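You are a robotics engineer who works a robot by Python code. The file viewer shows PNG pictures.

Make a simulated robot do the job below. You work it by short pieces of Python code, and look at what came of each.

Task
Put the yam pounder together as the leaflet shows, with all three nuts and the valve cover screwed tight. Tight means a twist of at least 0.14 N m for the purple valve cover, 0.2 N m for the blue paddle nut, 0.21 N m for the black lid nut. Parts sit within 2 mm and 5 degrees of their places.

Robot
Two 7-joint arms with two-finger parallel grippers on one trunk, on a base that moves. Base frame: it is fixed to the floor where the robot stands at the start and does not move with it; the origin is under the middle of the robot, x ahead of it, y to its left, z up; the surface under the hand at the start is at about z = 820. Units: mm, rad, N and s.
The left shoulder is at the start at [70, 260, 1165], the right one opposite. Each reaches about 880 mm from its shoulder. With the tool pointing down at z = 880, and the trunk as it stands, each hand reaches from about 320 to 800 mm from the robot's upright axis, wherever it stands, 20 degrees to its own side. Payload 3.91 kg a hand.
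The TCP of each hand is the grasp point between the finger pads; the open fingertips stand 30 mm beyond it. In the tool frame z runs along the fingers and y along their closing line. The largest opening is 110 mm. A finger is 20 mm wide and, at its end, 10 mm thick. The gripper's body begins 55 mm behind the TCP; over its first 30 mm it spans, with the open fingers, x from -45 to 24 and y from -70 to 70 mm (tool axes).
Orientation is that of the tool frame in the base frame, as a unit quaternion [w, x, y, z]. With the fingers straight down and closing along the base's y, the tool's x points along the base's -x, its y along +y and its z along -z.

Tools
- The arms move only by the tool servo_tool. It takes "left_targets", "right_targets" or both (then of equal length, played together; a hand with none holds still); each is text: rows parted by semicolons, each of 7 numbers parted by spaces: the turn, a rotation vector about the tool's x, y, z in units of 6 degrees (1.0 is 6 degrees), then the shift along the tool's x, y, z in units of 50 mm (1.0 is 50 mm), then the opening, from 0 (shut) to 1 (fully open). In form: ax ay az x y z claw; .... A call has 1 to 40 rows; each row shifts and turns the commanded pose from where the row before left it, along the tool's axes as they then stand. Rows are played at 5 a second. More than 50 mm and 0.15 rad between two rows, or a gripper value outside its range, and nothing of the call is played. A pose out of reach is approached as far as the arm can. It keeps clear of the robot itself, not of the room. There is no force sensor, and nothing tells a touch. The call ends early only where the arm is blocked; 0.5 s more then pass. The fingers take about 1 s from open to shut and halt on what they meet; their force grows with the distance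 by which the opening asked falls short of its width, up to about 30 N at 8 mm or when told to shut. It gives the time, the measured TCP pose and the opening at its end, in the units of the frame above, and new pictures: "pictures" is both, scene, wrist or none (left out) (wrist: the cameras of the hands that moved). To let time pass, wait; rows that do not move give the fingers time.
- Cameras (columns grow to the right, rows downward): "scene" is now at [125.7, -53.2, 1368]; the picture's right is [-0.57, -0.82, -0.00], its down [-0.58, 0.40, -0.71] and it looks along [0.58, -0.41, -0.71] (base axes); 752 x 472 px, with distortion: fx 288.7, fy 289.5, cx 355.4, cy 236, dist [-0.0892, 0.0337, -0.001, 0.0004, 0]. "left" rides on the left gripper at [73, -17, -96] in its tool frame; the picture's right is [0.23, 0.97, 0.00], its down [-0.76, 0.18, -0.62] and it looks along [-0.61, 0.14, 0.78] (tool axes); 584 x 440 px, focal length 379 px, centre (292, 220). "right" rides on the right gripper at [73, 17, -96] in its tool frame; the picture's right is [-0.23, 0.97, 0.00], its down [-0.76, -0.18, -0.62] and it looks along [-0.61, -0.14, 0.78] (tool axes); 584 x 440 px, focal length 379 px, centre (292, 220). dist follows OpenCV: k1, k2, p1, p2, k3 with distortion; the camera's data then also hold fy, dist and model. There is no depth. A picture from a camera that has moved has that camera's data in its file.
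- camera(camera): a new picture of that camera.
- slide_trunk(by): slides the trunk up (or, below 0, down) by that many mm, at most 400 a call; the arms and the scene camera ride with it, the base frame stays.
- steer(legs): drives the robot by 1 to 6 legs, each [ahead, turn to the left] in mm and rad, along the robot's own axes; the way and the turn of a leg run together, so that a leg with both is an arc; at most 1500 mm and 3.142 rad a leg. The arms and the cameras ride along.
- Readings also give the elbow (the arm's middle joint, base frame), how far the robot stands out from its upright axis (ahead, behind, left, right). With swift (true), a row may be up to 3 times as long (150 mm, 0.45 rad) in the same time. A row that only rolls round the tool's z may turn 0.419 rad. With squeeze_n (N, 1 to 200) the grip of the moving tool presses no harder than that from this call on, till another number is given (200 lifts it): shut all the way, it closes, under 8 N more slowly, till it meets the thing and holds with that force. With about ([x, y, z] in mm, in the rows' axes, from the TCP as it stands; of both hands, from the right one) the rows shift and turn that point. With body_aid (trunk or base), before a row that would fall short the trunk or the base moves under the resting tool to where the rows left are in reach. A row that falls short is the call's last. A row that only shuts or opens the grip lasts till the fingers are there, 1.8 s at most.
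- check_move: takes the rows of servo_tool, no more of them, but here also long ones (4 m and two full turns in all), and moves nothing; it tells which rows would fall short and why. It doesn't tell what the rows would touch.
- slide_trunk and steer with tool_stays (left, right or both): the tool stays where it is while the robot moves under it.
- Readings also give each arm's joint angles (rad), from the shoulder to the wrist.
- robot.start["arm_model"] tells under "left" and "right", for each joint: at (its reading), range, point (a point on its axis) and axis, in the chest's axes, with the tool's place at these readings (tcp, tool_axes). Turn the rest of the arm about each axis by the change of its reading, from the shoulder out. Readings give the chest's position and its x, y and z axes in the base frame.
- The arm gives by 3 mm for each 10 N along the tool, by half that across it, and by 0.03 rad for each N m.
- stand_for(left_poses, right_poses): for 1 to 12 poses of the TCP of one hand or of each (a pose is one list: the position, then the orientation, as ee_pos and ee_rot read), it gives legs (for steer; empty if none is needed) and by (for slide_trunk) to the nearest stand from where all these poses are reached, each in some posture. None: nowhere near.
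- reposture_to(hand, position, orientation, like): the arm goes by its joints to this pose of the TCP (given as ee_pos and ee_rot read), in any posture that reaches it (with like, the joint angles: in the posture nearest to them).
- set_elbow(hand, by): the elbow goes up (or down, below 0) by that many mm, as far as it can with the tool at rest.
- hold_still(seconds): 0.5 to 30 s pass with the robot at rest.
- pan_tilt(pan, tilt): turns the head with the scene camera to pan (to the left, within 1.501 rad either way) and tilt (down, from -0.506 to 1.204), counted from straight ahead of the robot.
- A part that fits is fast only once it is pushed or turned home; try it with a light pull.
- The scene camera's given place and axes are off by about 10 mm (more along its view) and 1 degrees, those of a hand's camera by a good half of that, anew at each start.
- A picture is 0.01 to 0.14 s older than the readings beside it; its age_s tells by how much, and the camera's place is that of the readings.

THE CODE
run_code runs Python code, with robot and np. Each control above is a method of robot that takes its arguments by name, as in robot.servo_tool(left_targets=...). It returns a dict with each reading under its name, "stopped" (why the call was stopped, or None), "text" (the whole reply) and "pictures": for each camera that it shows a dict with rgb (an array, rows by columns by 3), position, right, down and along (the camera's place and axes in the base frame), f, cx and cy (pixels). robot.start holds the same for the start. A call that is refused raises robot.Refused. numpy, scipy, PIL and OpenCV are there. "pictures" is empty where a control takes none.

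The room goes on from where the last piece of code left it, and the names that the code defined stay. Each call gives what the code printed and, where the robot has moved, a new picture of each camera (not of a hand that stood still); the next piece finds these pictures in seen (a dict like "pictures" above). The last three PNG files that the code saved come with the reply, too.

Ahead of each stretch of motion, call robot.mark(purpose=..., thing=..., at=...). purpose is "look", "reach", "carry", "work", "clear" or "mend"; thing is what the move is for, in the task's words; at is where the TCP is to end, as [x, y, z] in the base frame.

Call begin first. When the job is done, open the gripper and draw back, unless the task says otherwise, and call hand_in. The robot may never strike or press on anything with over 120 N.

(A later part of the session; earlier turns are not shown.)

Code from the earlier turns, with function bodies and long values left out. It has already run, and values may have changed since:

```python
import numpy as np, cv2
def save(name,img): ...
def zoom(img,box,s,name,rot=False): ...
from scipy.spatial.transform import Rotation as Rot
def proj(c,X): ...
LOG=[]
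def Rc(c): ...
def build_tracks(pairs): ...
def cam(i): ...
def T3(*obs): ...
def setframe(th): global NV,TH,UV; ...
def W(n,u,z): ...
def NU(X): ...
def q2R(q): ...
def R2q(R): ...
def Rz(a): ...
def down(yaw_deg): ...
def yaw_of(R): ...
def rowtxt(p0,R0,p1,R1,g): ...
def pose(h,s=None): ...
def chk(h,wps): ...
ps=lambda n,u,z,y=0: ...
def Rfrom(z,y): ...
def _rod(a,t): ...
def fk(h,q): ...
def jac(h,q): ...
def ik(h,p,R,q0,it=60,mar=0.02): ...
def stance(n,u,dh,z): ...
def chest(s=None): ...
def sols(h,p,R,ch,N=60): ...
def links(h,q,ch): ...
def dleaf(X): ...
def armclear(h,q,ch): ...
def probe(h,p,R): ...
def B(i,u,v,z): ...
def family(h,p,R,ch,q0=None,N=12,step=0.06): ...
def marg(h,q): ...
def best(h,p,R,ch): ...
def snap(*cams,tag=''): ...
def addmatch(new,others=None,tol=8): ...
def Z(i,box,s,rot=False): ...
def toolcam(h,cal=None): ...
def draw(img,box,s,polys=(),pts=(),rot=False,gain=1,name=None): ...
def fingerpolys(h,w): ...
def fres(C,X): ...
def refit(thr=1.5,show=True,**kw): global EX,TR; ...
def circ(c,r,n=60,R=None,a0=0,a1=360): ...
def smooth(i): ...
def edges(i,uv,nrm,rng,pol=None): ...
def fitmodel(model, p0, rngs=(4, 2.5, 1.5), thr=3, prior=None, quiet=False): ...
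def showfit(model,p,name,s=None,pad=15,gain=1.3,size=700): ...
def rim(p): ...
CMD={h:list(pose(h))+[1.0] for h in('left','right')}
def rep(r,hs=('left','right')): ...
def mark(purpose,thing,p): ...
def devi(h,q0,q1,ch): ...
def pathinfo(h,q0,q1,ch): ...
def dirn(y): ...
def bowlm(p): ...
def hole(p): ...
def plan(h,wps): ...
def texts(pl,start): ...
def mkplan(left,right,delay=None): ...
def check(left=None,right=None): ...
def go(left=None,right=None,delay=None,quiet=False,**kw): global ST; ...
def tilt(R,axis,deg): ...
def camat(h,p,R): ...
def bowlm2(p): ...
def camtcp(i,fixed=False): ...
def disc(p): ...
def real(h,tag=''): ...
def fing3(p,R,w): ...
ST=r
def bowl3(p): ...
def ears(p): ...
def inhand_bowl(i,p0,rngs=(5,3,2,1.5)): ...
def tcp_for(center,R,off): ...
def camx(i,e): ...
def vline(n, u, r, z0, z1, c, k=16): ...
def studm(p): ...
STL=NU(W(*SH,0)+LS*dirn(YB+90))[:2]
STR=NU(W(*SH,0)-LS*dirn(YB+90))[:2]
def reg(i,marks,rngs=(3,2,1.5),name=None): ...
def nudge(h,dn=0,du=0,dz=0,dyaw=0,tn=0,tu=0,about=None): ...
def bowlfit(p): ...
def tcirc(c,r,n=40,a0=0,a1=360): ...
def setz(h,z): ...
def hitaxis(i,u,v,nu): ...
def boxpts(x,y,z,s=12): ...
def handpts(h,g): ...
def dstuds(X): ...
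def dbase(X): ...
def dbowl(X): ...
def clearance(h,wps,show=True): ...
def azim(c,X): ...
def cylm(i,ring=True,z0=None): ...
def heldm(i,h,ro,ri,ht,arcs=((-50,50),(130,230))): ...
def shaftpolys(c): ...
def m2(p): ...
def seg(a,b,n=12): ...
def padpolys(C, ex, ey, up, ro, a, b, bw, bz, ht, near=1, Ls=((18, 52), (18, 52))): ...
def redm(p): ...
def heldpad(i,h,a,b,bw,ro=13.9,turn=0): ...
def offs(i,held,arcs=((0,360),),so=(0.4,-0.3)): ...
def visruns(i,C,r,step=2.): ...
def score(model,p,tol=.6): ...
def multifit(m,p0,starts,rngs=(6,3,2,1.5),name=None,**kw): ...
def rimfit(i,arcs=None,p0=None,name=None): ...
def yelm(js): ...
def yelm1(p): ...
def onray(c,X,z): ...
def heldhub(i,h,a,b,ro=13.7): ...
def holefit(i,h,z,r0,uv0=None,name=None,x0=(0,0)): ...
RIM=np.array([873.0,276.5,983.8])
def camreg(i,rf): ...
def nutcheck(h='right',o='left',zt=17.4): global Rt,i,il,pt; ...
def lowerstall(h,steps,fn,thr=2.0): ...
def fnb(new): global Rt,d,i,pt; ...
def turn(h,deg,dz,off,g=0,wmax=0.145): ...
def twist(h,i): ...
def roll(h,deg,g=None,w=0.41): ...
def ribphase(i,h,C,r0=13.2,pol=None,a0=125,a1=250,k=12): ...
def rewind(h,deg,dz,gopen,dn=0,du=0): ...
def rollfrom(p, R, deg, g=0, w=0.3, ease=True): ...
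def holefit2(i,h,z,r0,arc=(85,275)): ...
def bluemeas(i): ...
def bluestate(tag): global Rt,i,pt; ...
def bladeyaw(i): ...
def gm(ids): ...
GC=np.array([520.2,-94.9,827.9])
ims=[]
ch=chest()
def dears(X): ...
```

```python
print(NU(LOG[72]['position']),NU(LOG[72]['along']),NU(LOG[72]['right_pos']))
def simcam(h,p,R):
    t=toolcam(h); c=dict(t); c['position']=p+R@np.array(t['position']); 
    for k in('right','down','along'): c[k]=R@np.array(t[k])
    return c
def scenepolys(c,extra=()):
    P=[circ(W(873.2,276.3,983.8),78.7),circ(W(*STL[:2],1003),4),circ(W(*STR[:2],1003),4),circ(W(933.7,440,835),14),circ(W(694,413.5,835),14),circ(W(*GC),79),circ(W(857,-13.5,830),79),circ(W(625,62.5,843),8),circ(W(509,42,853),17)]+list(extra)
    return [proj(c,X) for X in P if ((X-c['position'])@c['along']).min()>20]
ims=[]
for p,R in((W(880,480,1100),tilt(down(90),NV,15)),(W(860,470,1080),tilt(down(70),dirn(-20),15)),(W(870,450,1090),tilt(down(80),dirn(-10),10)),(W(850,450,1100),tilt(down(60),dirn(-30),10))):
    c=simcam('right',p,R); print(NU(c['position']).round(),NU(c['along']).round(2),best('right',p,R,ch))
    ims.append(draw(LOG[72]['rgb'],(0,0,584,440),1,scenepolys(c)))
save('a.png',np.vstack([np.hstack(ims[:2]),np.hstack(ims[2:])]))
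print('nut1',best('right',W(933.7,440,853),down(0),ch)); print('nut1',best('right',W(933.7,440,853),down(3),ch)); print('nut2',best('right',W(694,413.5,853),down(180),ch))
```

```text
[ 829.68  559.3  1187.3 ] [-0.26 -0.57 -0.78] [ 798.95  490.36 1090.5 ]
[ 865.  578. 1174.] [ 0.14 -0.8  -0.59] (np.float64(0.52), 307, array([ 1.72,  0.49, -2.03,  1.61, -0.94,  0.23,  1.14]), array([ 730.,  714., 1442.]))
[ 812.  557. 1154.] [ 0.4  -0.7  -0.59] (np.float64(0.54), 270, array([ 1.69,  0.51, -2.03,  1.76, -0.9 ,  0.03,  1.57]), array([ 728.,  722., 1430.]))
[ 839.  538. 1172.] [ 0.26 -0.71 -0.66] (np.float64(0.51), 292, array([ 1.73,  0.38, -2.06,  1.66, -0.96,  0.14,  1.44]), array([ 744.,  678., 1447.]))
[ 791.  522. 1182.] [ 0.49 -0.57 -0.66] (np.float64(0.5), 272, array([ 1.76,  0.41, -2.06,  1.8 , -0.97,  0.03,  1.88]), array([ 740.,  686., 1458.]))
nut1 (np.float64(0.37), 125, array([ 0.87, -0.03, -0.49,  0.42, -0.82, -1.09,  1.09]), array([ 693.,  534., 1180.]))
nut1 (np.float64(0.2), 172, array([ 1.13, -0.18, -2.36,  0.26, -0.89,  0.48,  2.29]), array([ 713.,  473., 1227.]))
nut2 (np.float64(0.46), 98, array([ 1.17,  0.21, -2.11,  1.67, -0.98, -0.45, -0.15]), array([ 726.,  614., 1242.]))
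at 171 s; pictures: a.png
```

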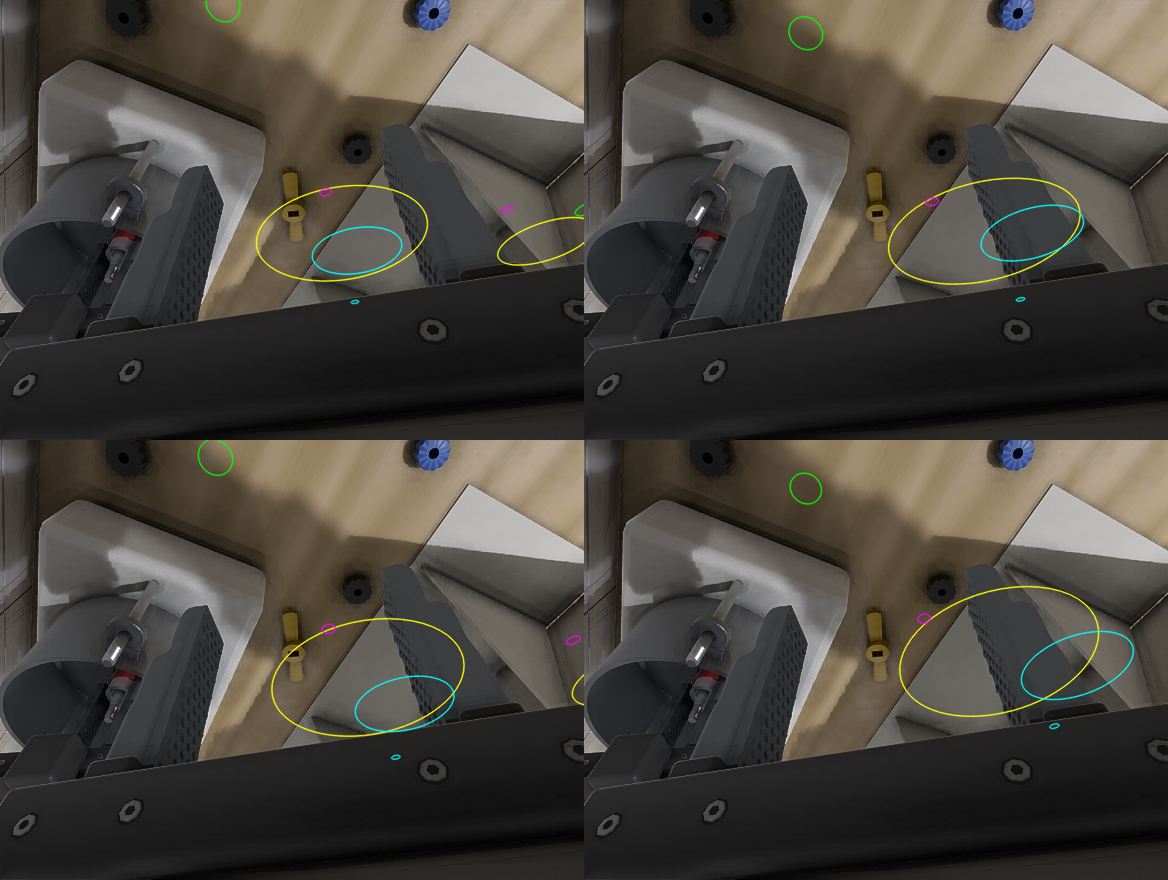

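```python
PRW=W(875,465,1090); RRW=tilt(down(97),NV,15)
p0,R0,_=CMD['right']
wr=[(None,None,0.38),(setz('right',1048),None,0.38,150),(W(872,330,1080),down(25),0.6,200),(PRW,RRW,1.0,200)]
clearance('right',wr); print(check(right=wr))
mark('clear','blue paddle nut',PRW)
go(right=wr)
i,_,_=real('right','wait')
```

```text
right 17 rows; clear: leaflet 155 arm 194 wall 55 studs 40 base 62 bowl 33 table 143 | joints 0.02 j7 0.11 ok 1 end q [ 1.56  0.5  -1.77  1.59 -1.14  0.11  0.96]
every row is in reach
right nuz [ 875.75  463.37 1091.7 ] yaw 96.96 w 109.9 | err nuz [ 0.75 -1.63  1.7 ] rot(mrad) [-0.6 -0.6 -4.8] | q [ 1.75  0.44 -2.12  1.64 -0.84  0.23  1.09] elb [ 733.  700. 1453.]
clock 175.9 chest z 1406.7 stopped None
pic 124 right real nuz [ 875.34  463.73 1091.91] yaw 96.88 | err [ 0.34 -1.27  1.91] rot mrad [-0.6 -0.9 -6.2] w 109.9
at 176 s; pictures: scene, right
```

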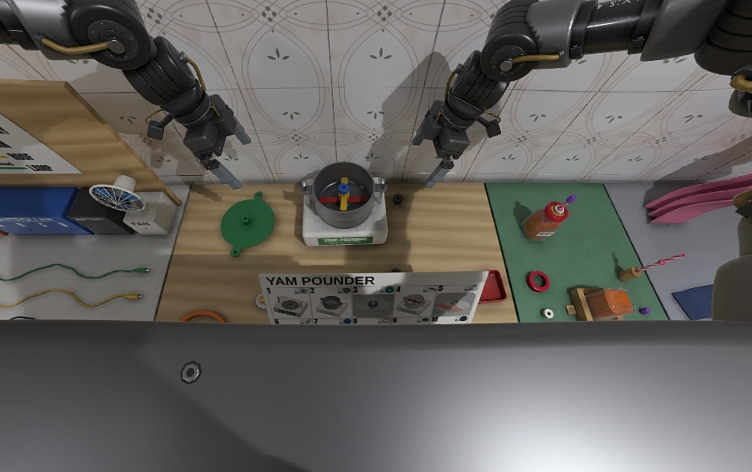

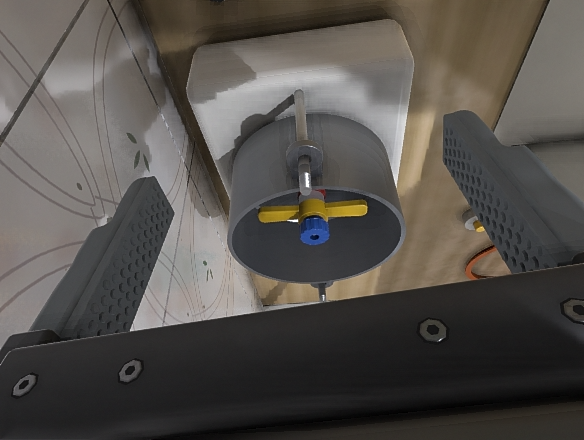

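```python
print(ST['left_joint angles'],NU(ST['left_elbow']))
for k,v in ST.items():
    if 'stand' in k or 'out' in k or 'extent' in k: print(k,v)
print(ST['text'])
for yaw in(-90,-120,-150):
    R=down(yaw); p=W(GC[0],GC[1],852)-R@np.array([0,73.7,0])
    wl=[(W(640,-70,1030),down((yaw-90)/2),0.7,220),(p+[0,0,50],R,0.4,200),(p,R,0.4,80)]
    clearance('left',wl); print(check(left=wl))
```

```text
[1.778, 0.716, -1.988, 1.822, -1.023, 0.194, 1.136] [ 703.98 -188.5  1454.8 ]
right joints allow a turn about the tool's z of [2.094, -4.189]
stands out [627.0, 284.0, 566.0, 477.0]
clock: 175.9
left_ee_pos: [779.3, -343.8, 1129.2]
left_ee_rot: [0.078, 0.812, 0.568, -0.106]
left_width: 109.7
left_joint angles: [1.778, 0.716, -1.988, 1.822, -1.023, 0.194, 1.136]
left_elbow: [726.0, -63.6, 1454.8]
right_ee_pos: [664.5, -734.9, 1091.7]
right_ee_rot: [0.111, -0.615, 0.777, 0.068]
right_width: 109.9
right_joint angles: [1.749, 0.44, -2.121, 1.635, -0.841, 0.23, 1.091]
right_elbow: [449.3, -908.5, 1453.0]
right joints allow a turn about the tool's z of: [2.094, -4.189]
trunk travel left (down, up): [-915.0, 25.0]
robot x, y, heading: [202.7, -387.8, -0.371]
stands out: [627.0, 284.0, 566.0, 477.0]
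chest position: [203.5, -385.4, 1406.7]
chest axes: [[0.9327, -0.3605, -0.0003], [0.3605, 0.9327, -0.0005], [0.0004, 0.0004, 1.0]]
head pan, tilt: [0.002, 1.098]
left 17 rows; clear: leaflet 121 arm 158 wall 104 studs 146 base 215 bowl 175 table 3 | joints 0.09 j7 1.76 ok 1 end q [ 0.73  1.17 -2.29  2.14 -0.07 -0.87  0.33]
every row is in reach
left 17 rows; clear: leaflet 129 arm 162 wall 103 studs 146 base 211 bowl 175 table 3 | joints 0.11 j7 1.87 ok 1 end q [ 0.83  1.23 -2.38  2.09 -0.07 -0.74 -0.21]
every row is in reach
left 17 rows; clear: leaflet 137 arm 163 wall 103 studs 145 base 207 bowl 174 table 3 | joints 0.13 j7 1.89 ok 1 end q [ 0.95  1.26 -2.42  2.03 -0.16 -0.63 -0.7 ]
every row is in reach
at 176 s; pictures: scene
```

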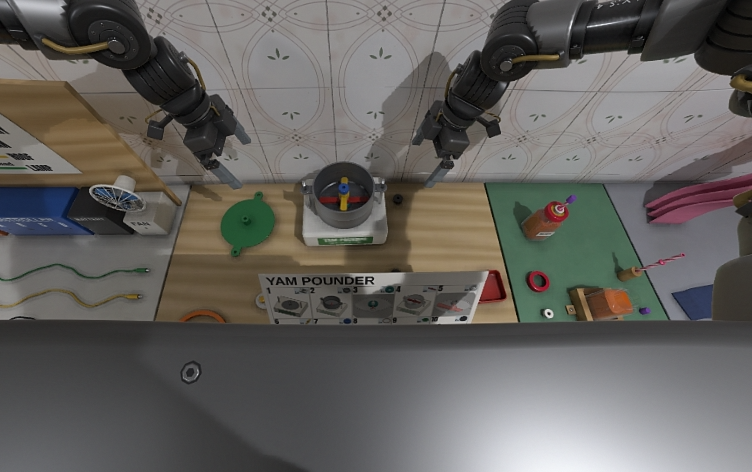

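```python
RG=down(-120); pg=W(GC[0],GC[1],852)-RG@np.array([0,73.7,0])
wl=[(W(640,-90,1030),down(-105),0.7,220),(pg+[0,0,45],RG,0.34,200)]
clearance('left',wl)
mark('reach','orange gasket',pg)
go(left=wl)
i,pt,Rt=real('left','above gasket')
m=gm([i]); p=fitmodel(lambda q:m([q[0],q[1],q[2],79.1,68.5]),list(GC),rngs=(6,3,1.5),prior=[9,9,2]); showfit(m,list(p)+[79.1,68.5],'a.png',size=1200)
```

```text
left 13 rows; clear: leaflet 139 arm 179 wall 103 studs 147 base 216 bowl 176 table 48 | joints 0.14 j7 1.88 ok 1 end q [ 0.94  1.34 -2.4   2.23 -0.18 -0.78 -0.21]
left nuz [ 457.77 -134.02  897.5 ] yaw -119.76 w 37.9 | err nuz [ 1.39 -2.27  0.5 ] rot(mrad) [1.3 1.5 4.1] | q [ 0.75  1.38 -2.15  2.22 -0.24 -0.78 -0.22] elb [ 459. -330. 1324.]
clock 179.1 chest z 1407.8 stopped None
pic 125 left real nuz [ 457.28 -133.06  895.91] yaw -119.79 | err [ 0.91 -1.31 -1.09] rot mrad [3.  2.1 3.7] w 37.9
fit [519.26 -93.92 826.88] n 105 med 0.17 sd [0.03 0.03 0.06]
at 179 s; pictures: scene, left, a.png
```

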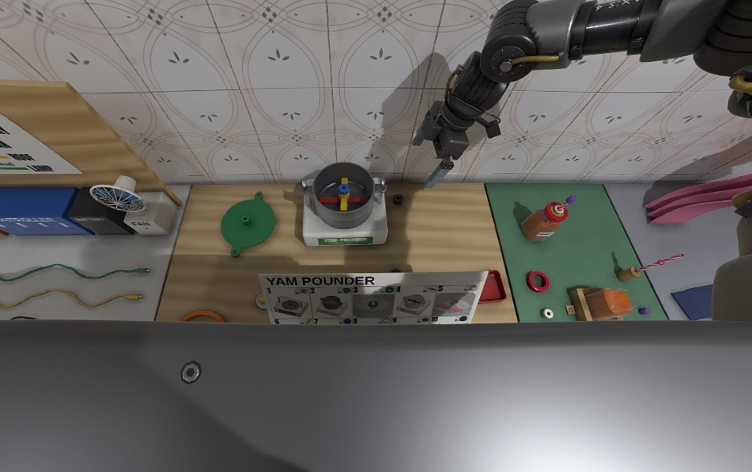

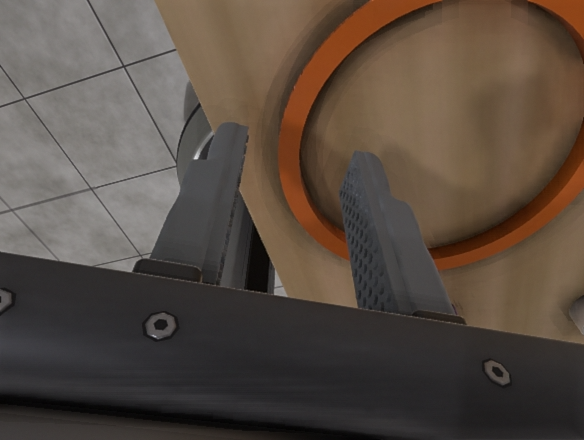

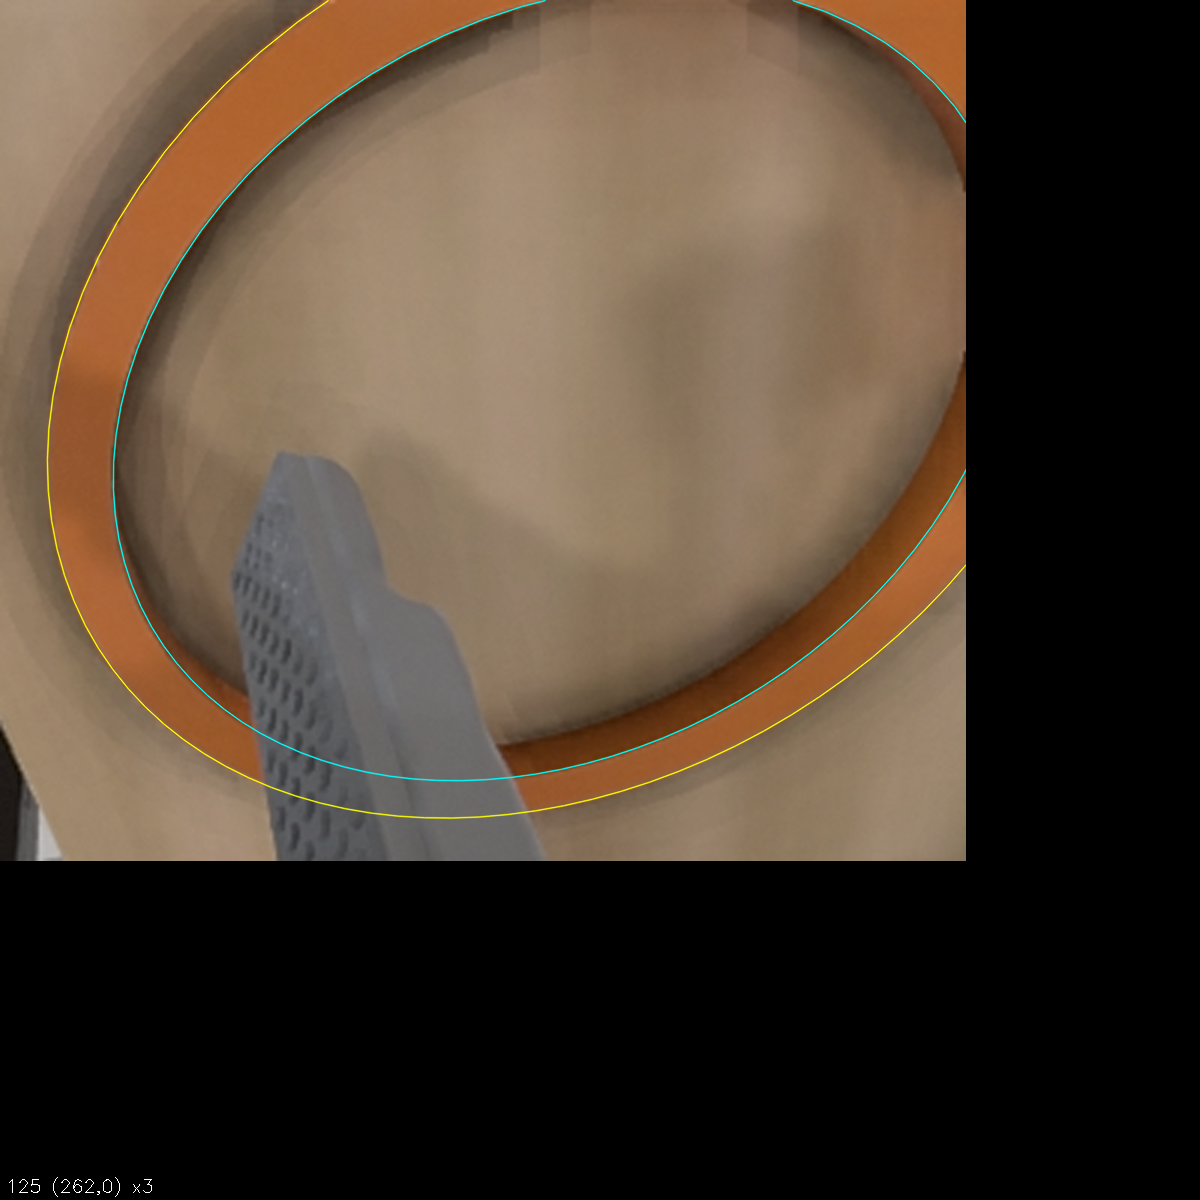

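```python
def gtool(i,h='left',ro=78.8,bottom=False):
    c=toolcam(h)
    def m(p):
        x,y,z,ri=p[:4]
        out=[(i,c,tcirc([x,y,z],ro,160),[-1,0,1]),(i,c,tcirc([x,y,z],ri,160),[1,0,-.5])]
        if bottom: out.append((i,c,tcirc([x,y,z+p[4]],ri,60,110,200),[1,1,1]))
        return out
    return m
pc,Rcm=camtcp(i); g0=Rcm.T@(W(519.3,-93.9,826.9)-pc); print(g0)
m=gtool(i); p=fitmodel(m,list(g0)+[68.6],rngs=(3,2,1.5))
c=toolcam('left')
draw(LOG[i]['rgb'],(400,130,584,290),8,[proj(c,tcirc([p[0],p[1],p[2]+dz],p[3],200)) for dz in(0,6,8,10)],gain=1.6,name='a.png')
```

```text
[-3.19 73.25 68.61]
fit [-3.24 73.   68.27 68.57] n 181 med 0.08 sd [0.04 0.03 0.05 0.03]
at 179 s; pictures: a.png
```

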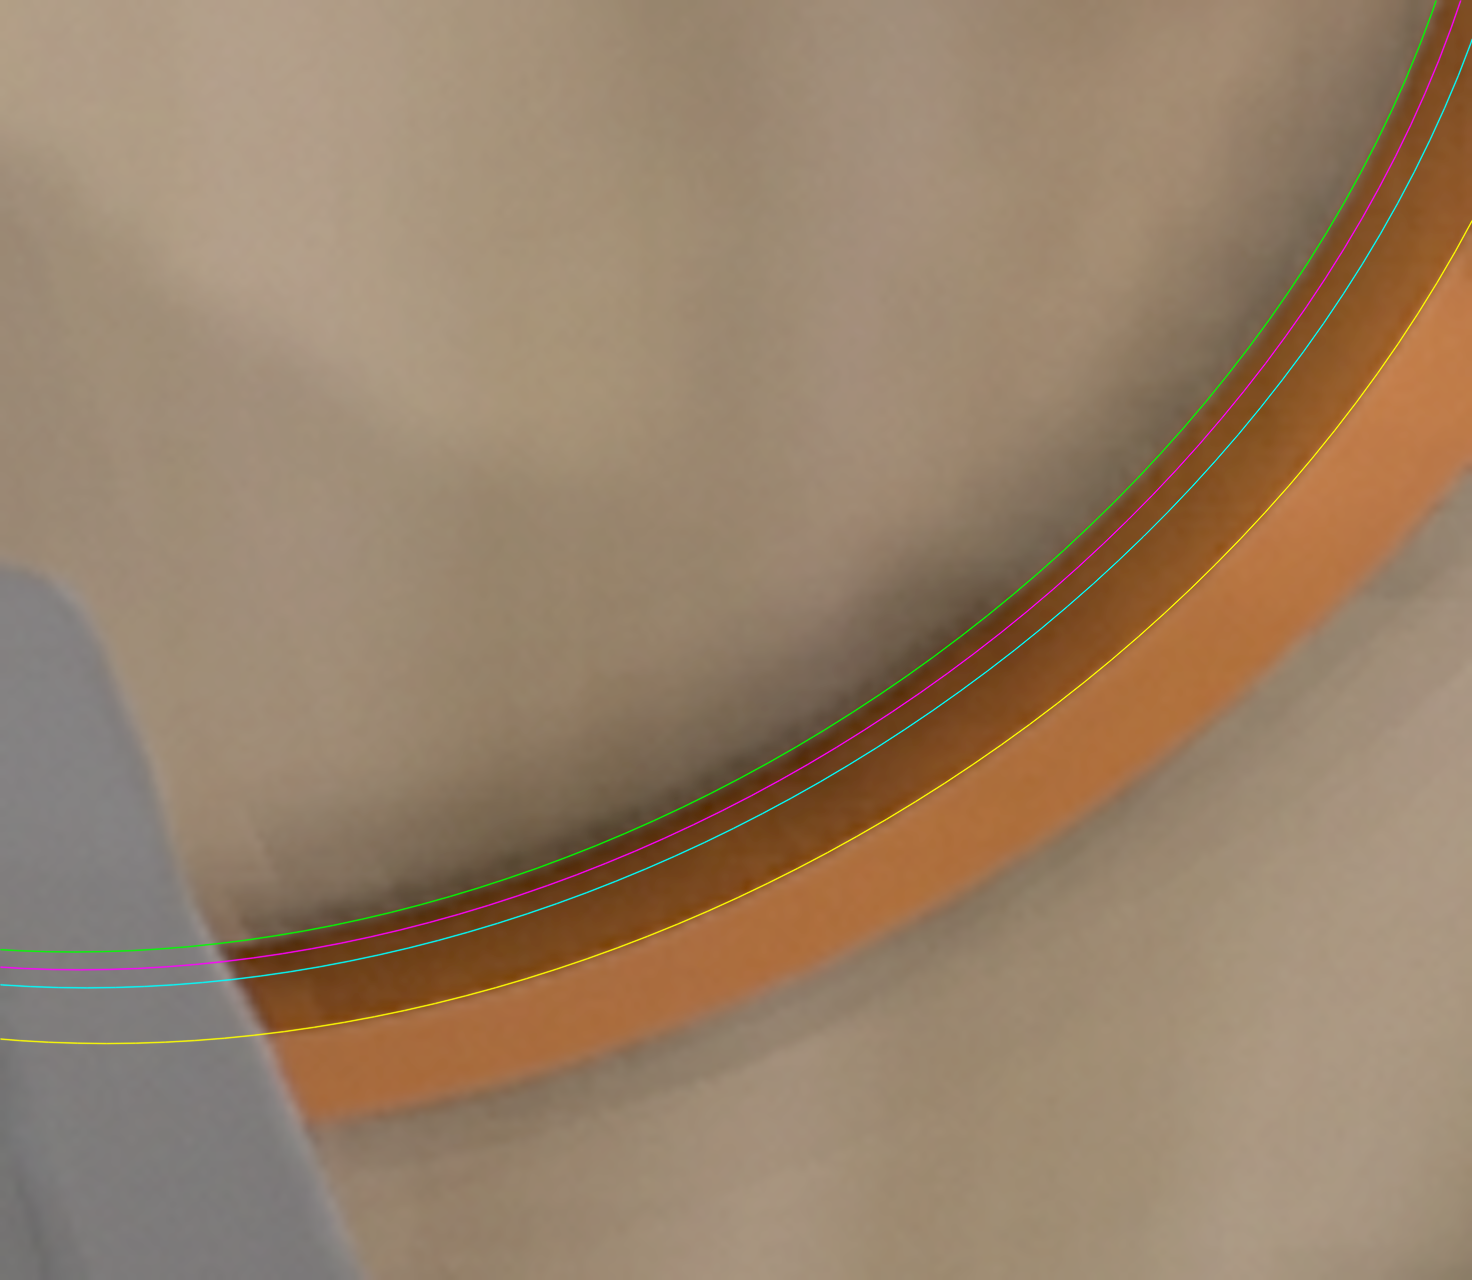

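```python
p0,R0,_=CMD['left']; d=Rcm@np.array([-3.24,-0.3,0]); d[2]=0
p1=p0+d+[0,0,-45.0]
mark('reach','orange gasket',p1)
go(left=[(p0+d+[0,0,-25],None,0.28,130),(p1,None,0.24,60),(None,None,0)])
i,pt,Rt=real('left','gasket gripped')
m=gtool(i); p=fitmodel(m,[0,73.3,23.3,68.6],rngs=(6,3,2,1.5),prior=[9,9,9,.1]); showfit(m,p,'a.png',size=1200)
```

```text
left nuz [ 455.22 -127.56  848.8 ] yaw -119.76 w 9.7 | err nuz [ 0.72  1.53 -3.2 ] rot(mrad) [1.  4.3 4.1] | q [ 0.66  1.26 -2.15  2.08 -0.13 -0.75 -0.24] elb [ 473. -315. 1286.]
clock 180.8 chest z 1407.8 stopped None
pic 126 left real nuz [ 454.49 -128.81  849.56] yaw -119.72 | err [-0.01  0.27 -2.44] rot mrad [1.5 2.1 4.8] w 9.7
fit [-0.42 73.01 21.44 68.14] n 116 med 0.26 sd [0.05 0.04 0.07 0.04]
at 181 s; pictures: scene, left, a.png
```

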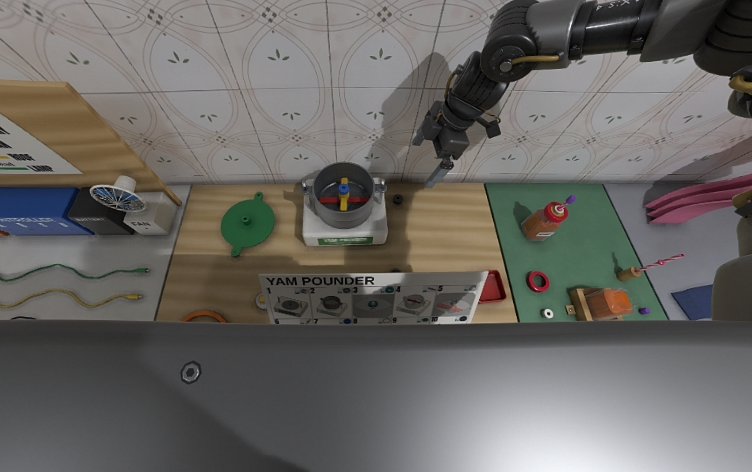

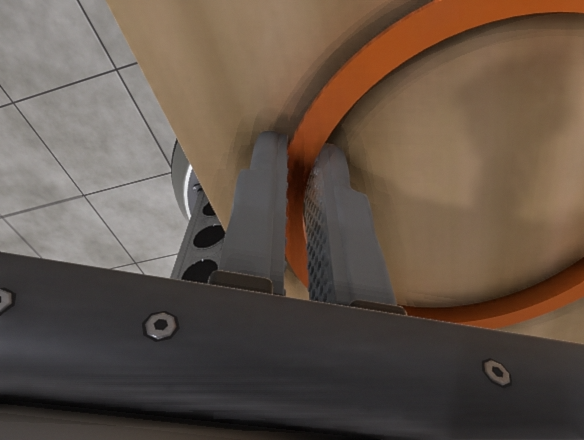

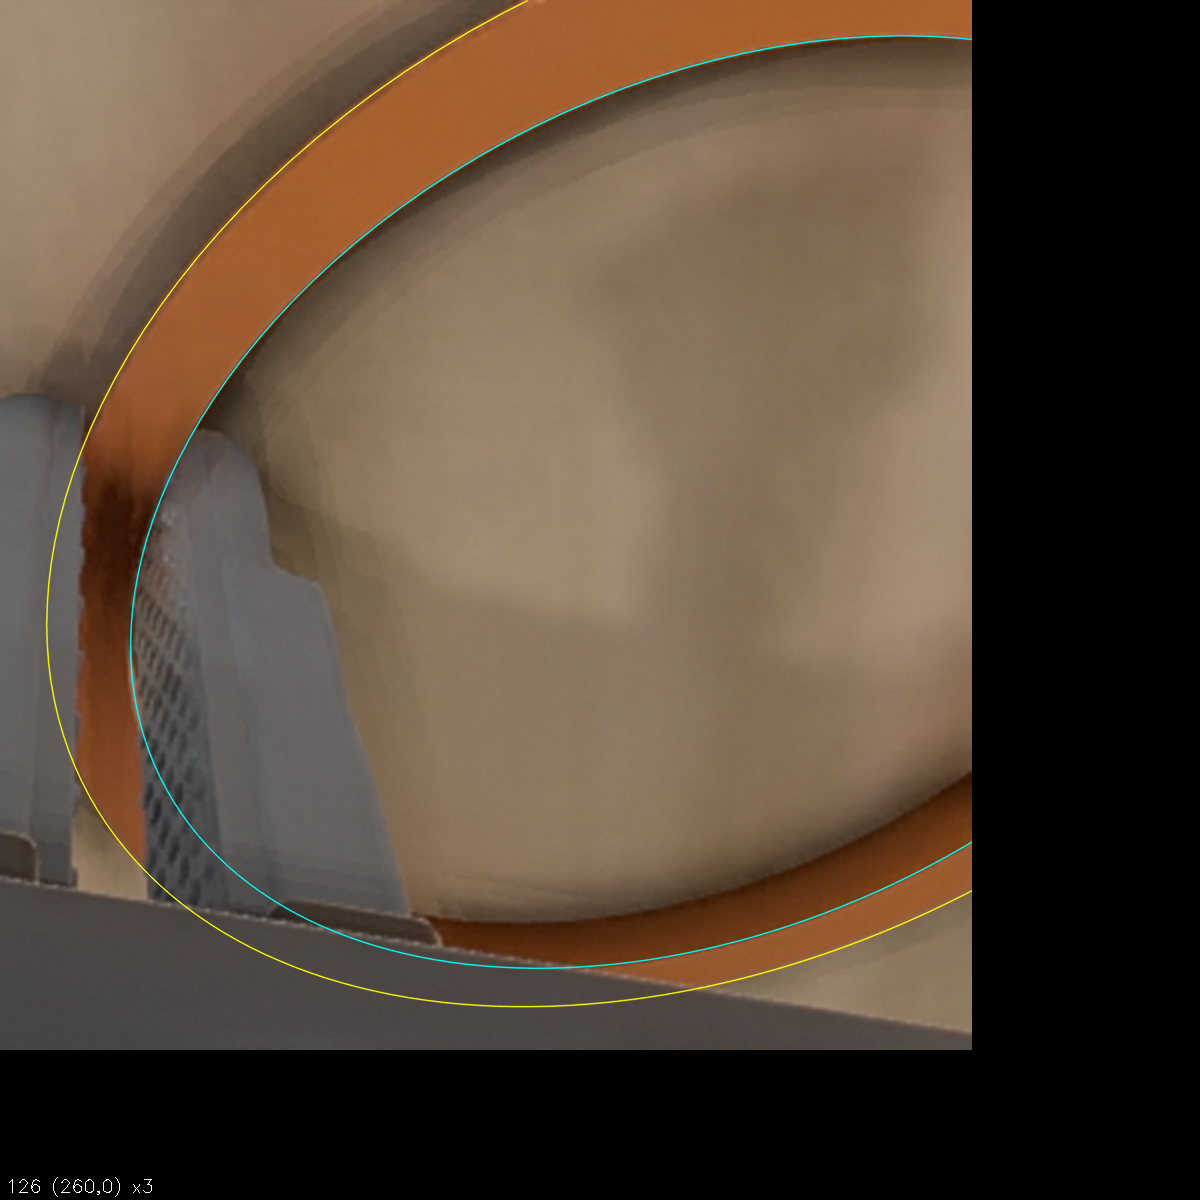

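```python
print(RIM)
GO=np.array([-0.4,73.1,21.5]); RP=down(-108)
ph=W(RIM[0],RIM[1],983.8+10+12)-RP@GO
wl=[(setz('left',885),None,0,110),(W(520,-125,970),None,0,200),(W(700,-50,1060),down(-114),0,220),(W(785,110,1078),RP,0,220),(np.r_[ph[:2],1070],RP,0,180),(ph,RP,0,90)]
clearance('left',wl)
o=[dleaf(p+(tcirc(GO,79,40))@R.T).min() for p,R,g in plan('left',wl)]; print('ring-leaflet',min(o), 'ring-studs',min(dstuds(p+tcirc(GO+[0,0,10],79,90)@R.T) for p,R,g in plan('left',wl)))
mark('carry','orange gasket',ph-[0,0,18])
go(left=wl)
il,pt,Rt=real('left','gasket hover'); ir=snap('right',tag='gasket hover')[0]
zoom(LOG[ir]['rgb'],(200,130,440,330),6,'a.png',rot=True)
```

```text
[873.  276.5 983.8]
left 23 rows; clear: leaflet 91 arm 153 wall 131 studs 72 base 97 bowl 13 table 11 | joints 0.08 j7 1.76 ok 1 end q [ 1.45  0.11 -1.8   1.59 -1.33 -0.13  1.19]
ring-leaflet 130.94618243305106 ring-studs 14.677137224723253
left nuz [ 804.51  253.58 1026.3 ] yaw -108.31 w 9.7 | err nuz [ 0.91  0.05 -1.  ] rot(mrad) [ 1.5  4.2 -5.4] | q [ 1.56  0.07 -1.99  1.63 -1.16 -0.04  1.25] elb [ 776.   38. 1388.]
clock 185.9 chest z 1403.8 stopped None
pic 127 left real nuz [ 804.22  254.89 1024.96] yaw -108.28 | err [ 0.62  1.36 -2.34] rot mrad [ 3.1  2.5 -4.9] w 9.7
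at 186 s; pictures: scene, left, a.png
```

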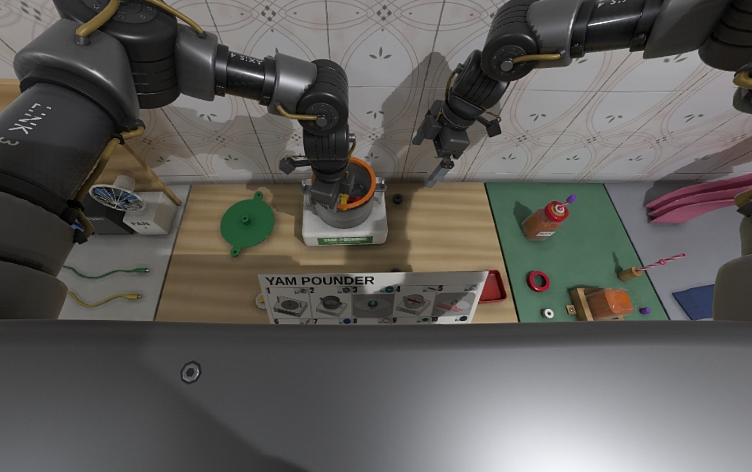

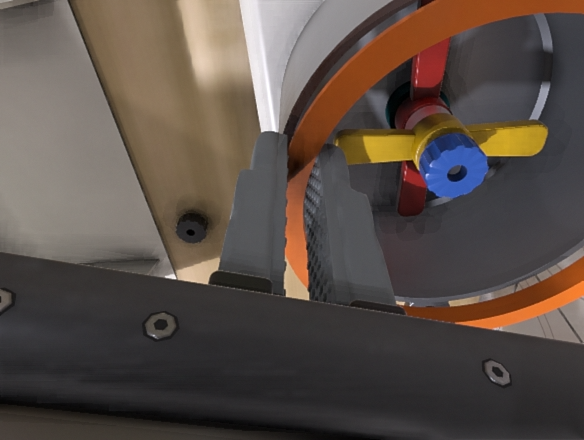

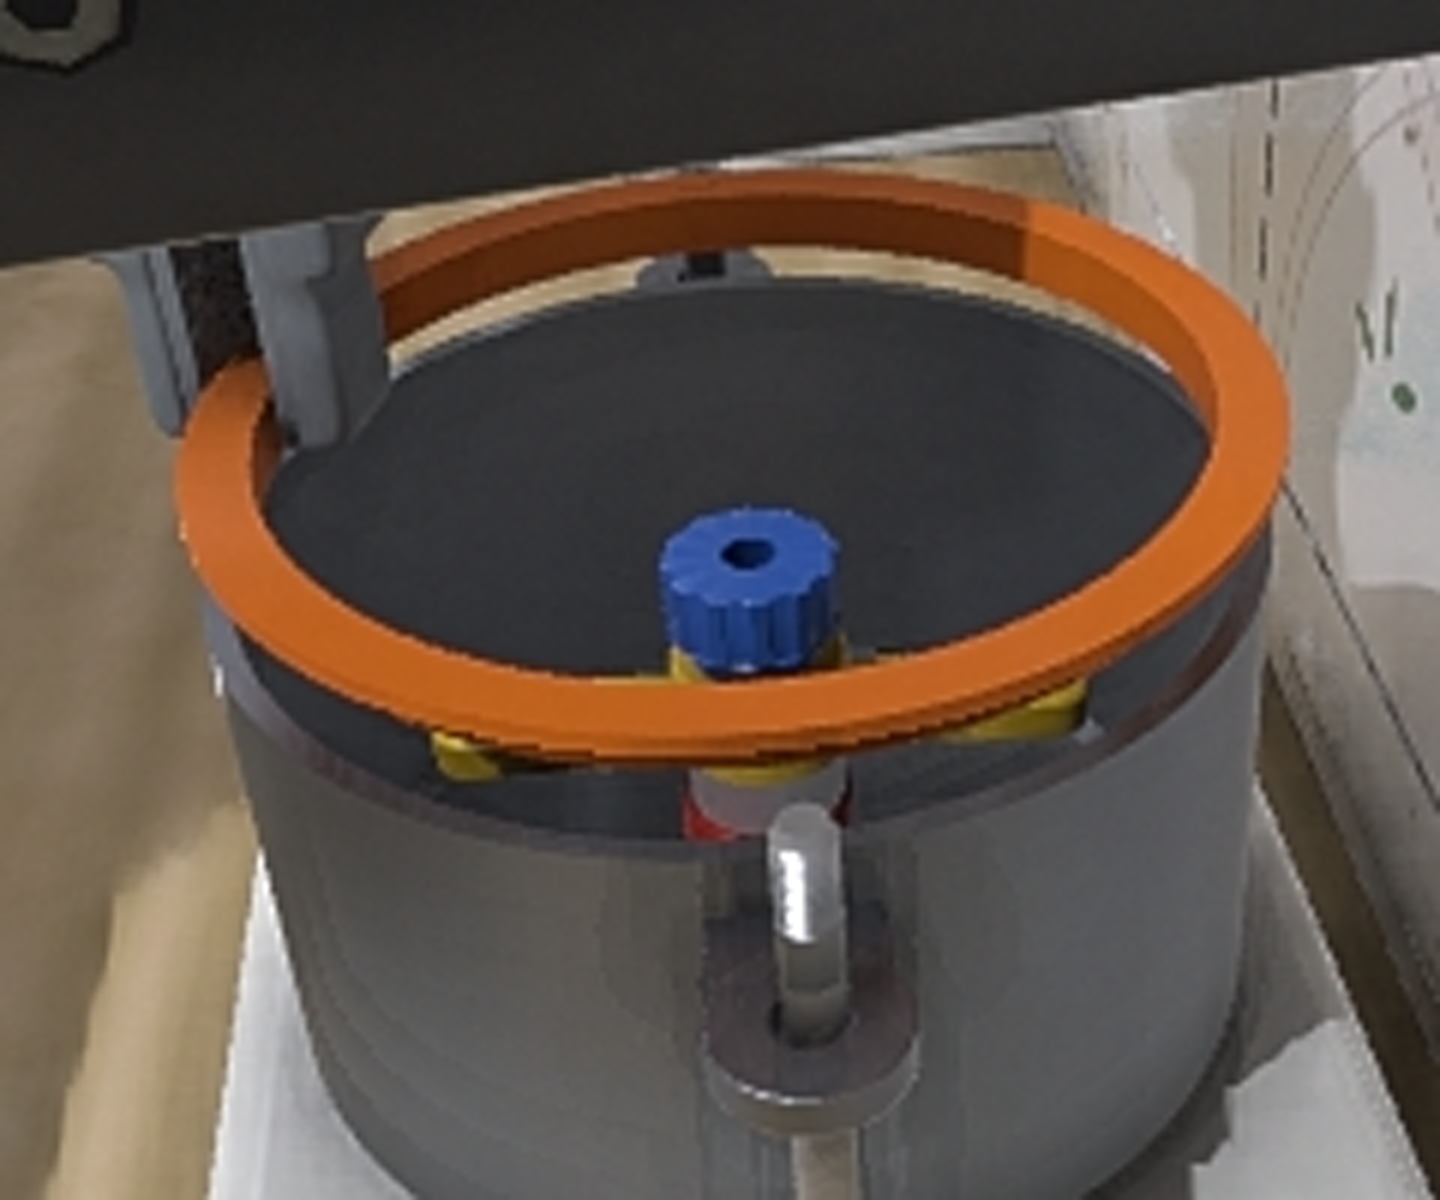

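```python
rf=rimfit(124,name='a.png')
def gw(i,c,arcs_o,arcs_i,ro=78.8,ri=68.55):
    def m(p):
        n,u,z,tn,tu=p; Q=Rot.from_rotvec((tn*NV+tu*UV)/1000).as_matrix()
        return [(i,c,circ(W(n,u,z),ro,int((b-a)/3),R=Q,a0=a,a1=b),[-1,0,.6]) for a,b in arcs_o]+[(i,c,circ(W(n,u,z),ri,int((b-a)/3),R=Q,a0=a,a1=b),[1,0,-.4]) for a,b in arcs_i]
    return m
cr=cam(124); cr2=cam(ir); print(NU(cr['position']-cr2['position']))
m=gw(ir,cr,[(-115,45),(135,185)],[(-120,185)])
pgk=fitmodel(m,[873.5,277.5,1003.5,0,0],rngs=(6,3,2,1.5)); showfit(m,pgk,'b.png',size=1200)
print('rim - gasket',rf-pgk[:3])
# left camera
ml=gw(il,cam(il),[(0,360)],[(0,360)])
pl_=fitmodel(ml,[873.5,277.5,1003.5,0,0],rngs=(6,3,2,1.5))
cl=cam(il)
mr=lambda p:[(il,cl,circ(W(*p),74.65,30,a0=50,a1=125),[1/3]*3),(il,cl,circ(W(*p),78.74,30,a0=50,a1=125),None),(il,cl,circ(W(*p),74.65,20,a0=222,a1=255),None),(il,cl,circ(W(*p),78.74,30,a0=215,a1=255),None)]
rl=fitmodel(mr,RIM,rngs=(4,2.5,1.5),prior=[3,3,3]); print('left: rim - gasket',rl-pl_[:3])
showfit(lambda p:mr(rl)+ml(pl_),None,'c.png',size=1200)
```

```text
multifit [872.53 275.28 983.61] (np.int64(309), 360)
[ 0.35 -0.23  0.3 ]
fit [ 872.91  275.9  1004.15    2.51   -2.18] n 160 med 0.08 sd [0.04 0.15 0.1  0.82 0.91]
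rim - gasket [ -0.38  -0.62 -20.54]
fit [ 873.49  279.16 1002.57    5.08    0.89] n 76 med 0.07 sd [0.03 0.07 0.12 1.73 1.26]
fit [872.87 278.22 981.87] n 85 med 0.16 sd [0.09 0.09 0.07]
left: rim - gasket [ -0.63  -0.95 -20.7 ]
at 186 s; pictures: a.png, b.png, c.png
```

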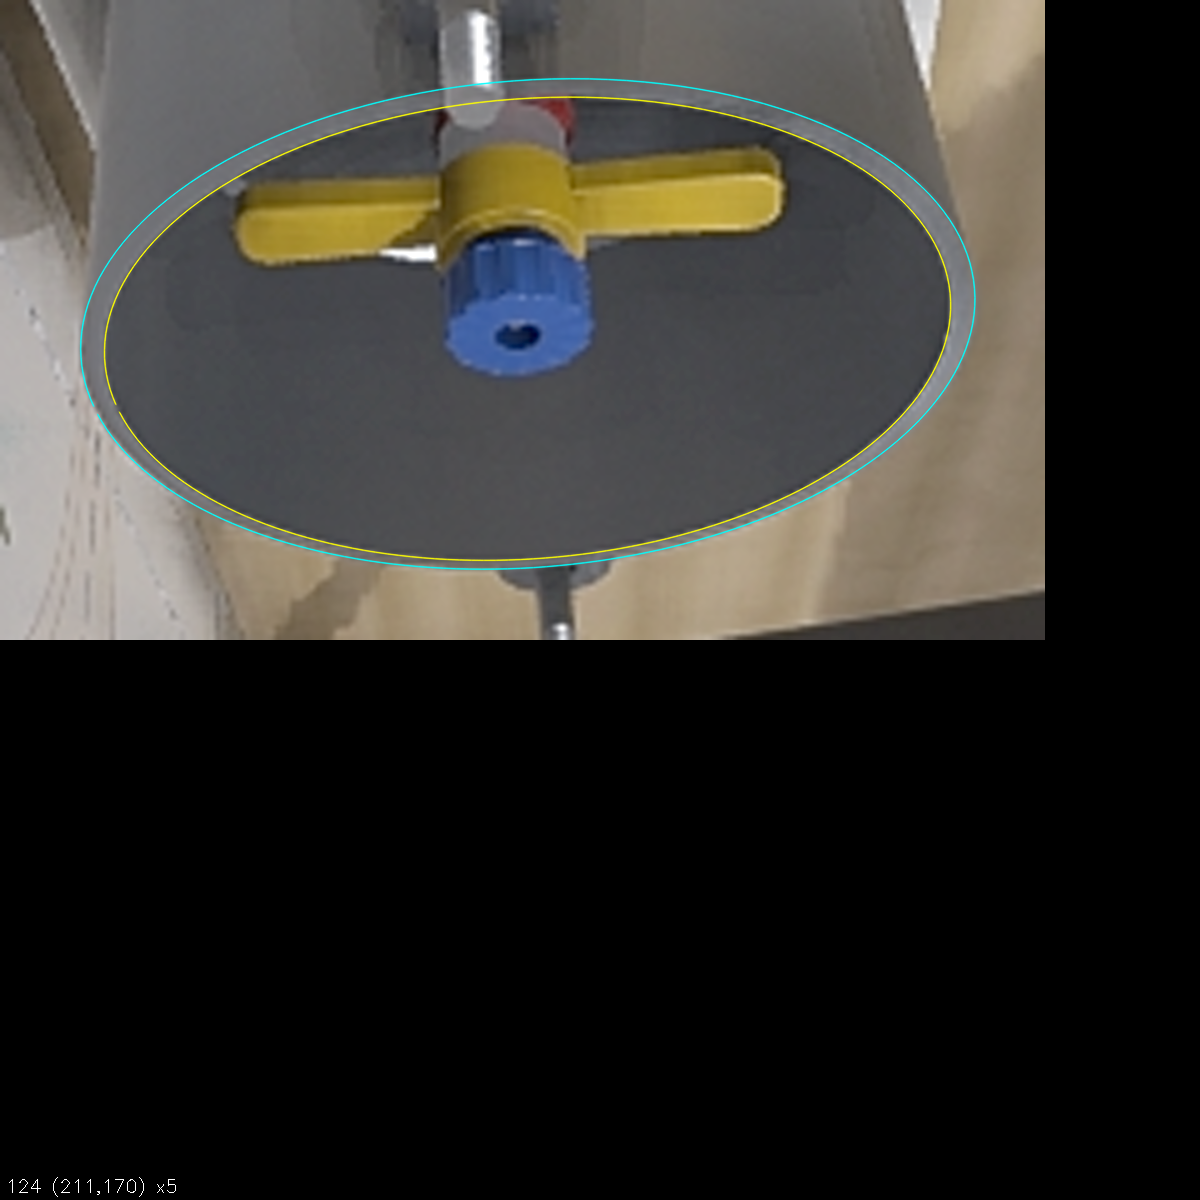

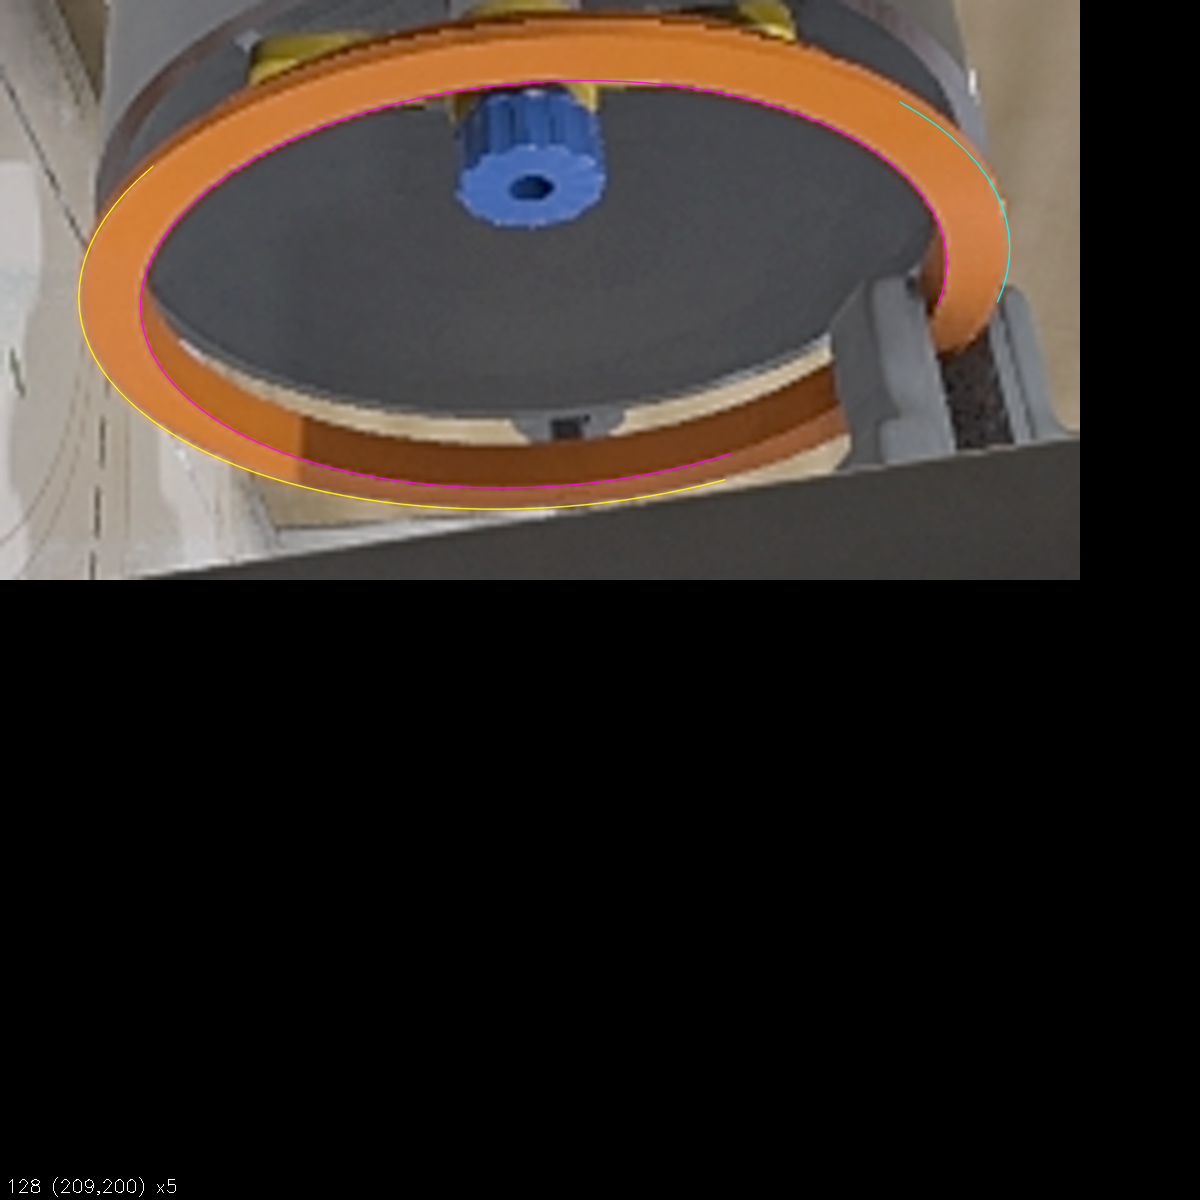

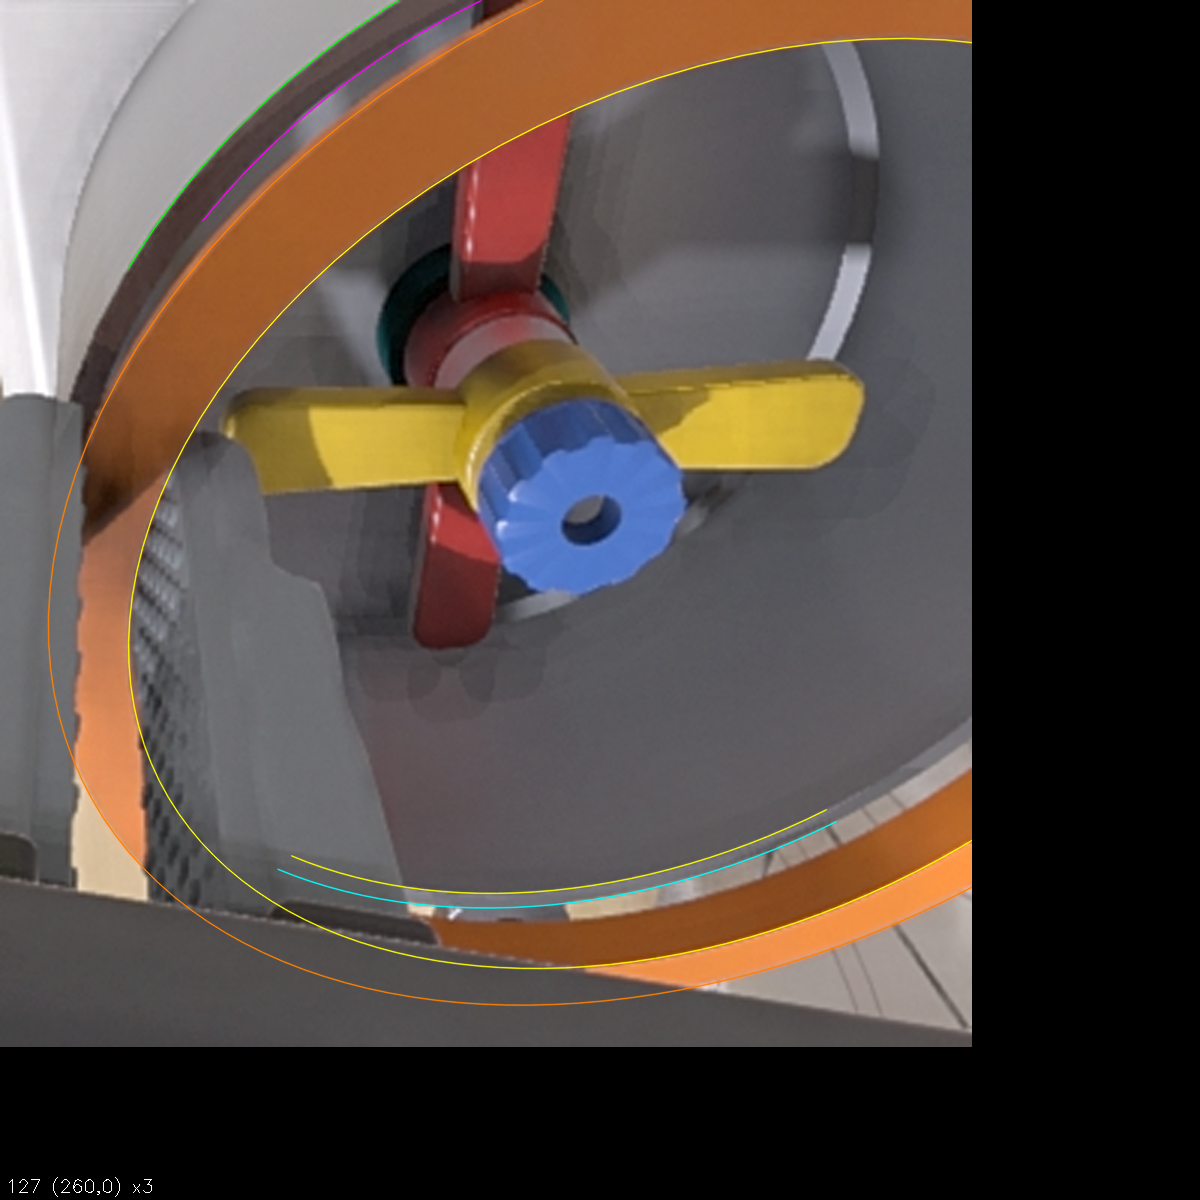

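```python
def gstate(tag=''):
    global il,ir
    il,pt,Rt=real('left',tag); ir=snap('right',tag=tag)[0]
    m=gw(ir,cr,[(-115,45),(135,185)],[(-120,185)])
    z0=983.6+20.54+(CMD['left'][0][2]-ph[2])
    p=multifit(m,[872.5,275.3,max(z0,986.6),0,0],[np.array([0,0,a,0,0.]) for a in(0,2,4,6)],rngs=(4,2.5,1.5))
    print(' gasket - rim',p[:3]-rf,'tilt mrad',p[3:]); zoom(LOG[ir]['rgb'],(200,130,440,330),6,'a.png',rot=True); return p
p1,R1=nudge('left',-0.9,-0.9,-5)
mark('carry','orange gasket',p1-[0,0,13])
go(left=[(p1,None,0,40),(p1-[0,0,10],None,0,20)])
pgk=gstate('gasket in')
```

```text
left nuz [ 801.27  253.16 1012.3 ] yaw -108.31 w 9.6 | err nuz [-1.43  0.53  0.  ] rot(mrad) [ 0.   2.8 -5.4] | q [ 1.53  0.07 -2.    1.61 -1.14 -0.06  1.23] elb [ 778.   41. 1377.]
clock 187.2 chest z 1404.8 stopped None
pic 129 left real nuz [ 802.17  252.08 1012.29] yaw -108.23 | err [-0.53 -0.55 -0.01] rot mrad [ 2.2  1.9 -3.9] w 9.6
multifit [871.93 273.92 990.04   3.83  -1.69] (np.int64(158), 170)
 gasket - rim [-0.61 -1.36  6.43] tilt mrad [ 3.83 -1.69]
at 187 s; pictures: scene, left, a.png
```

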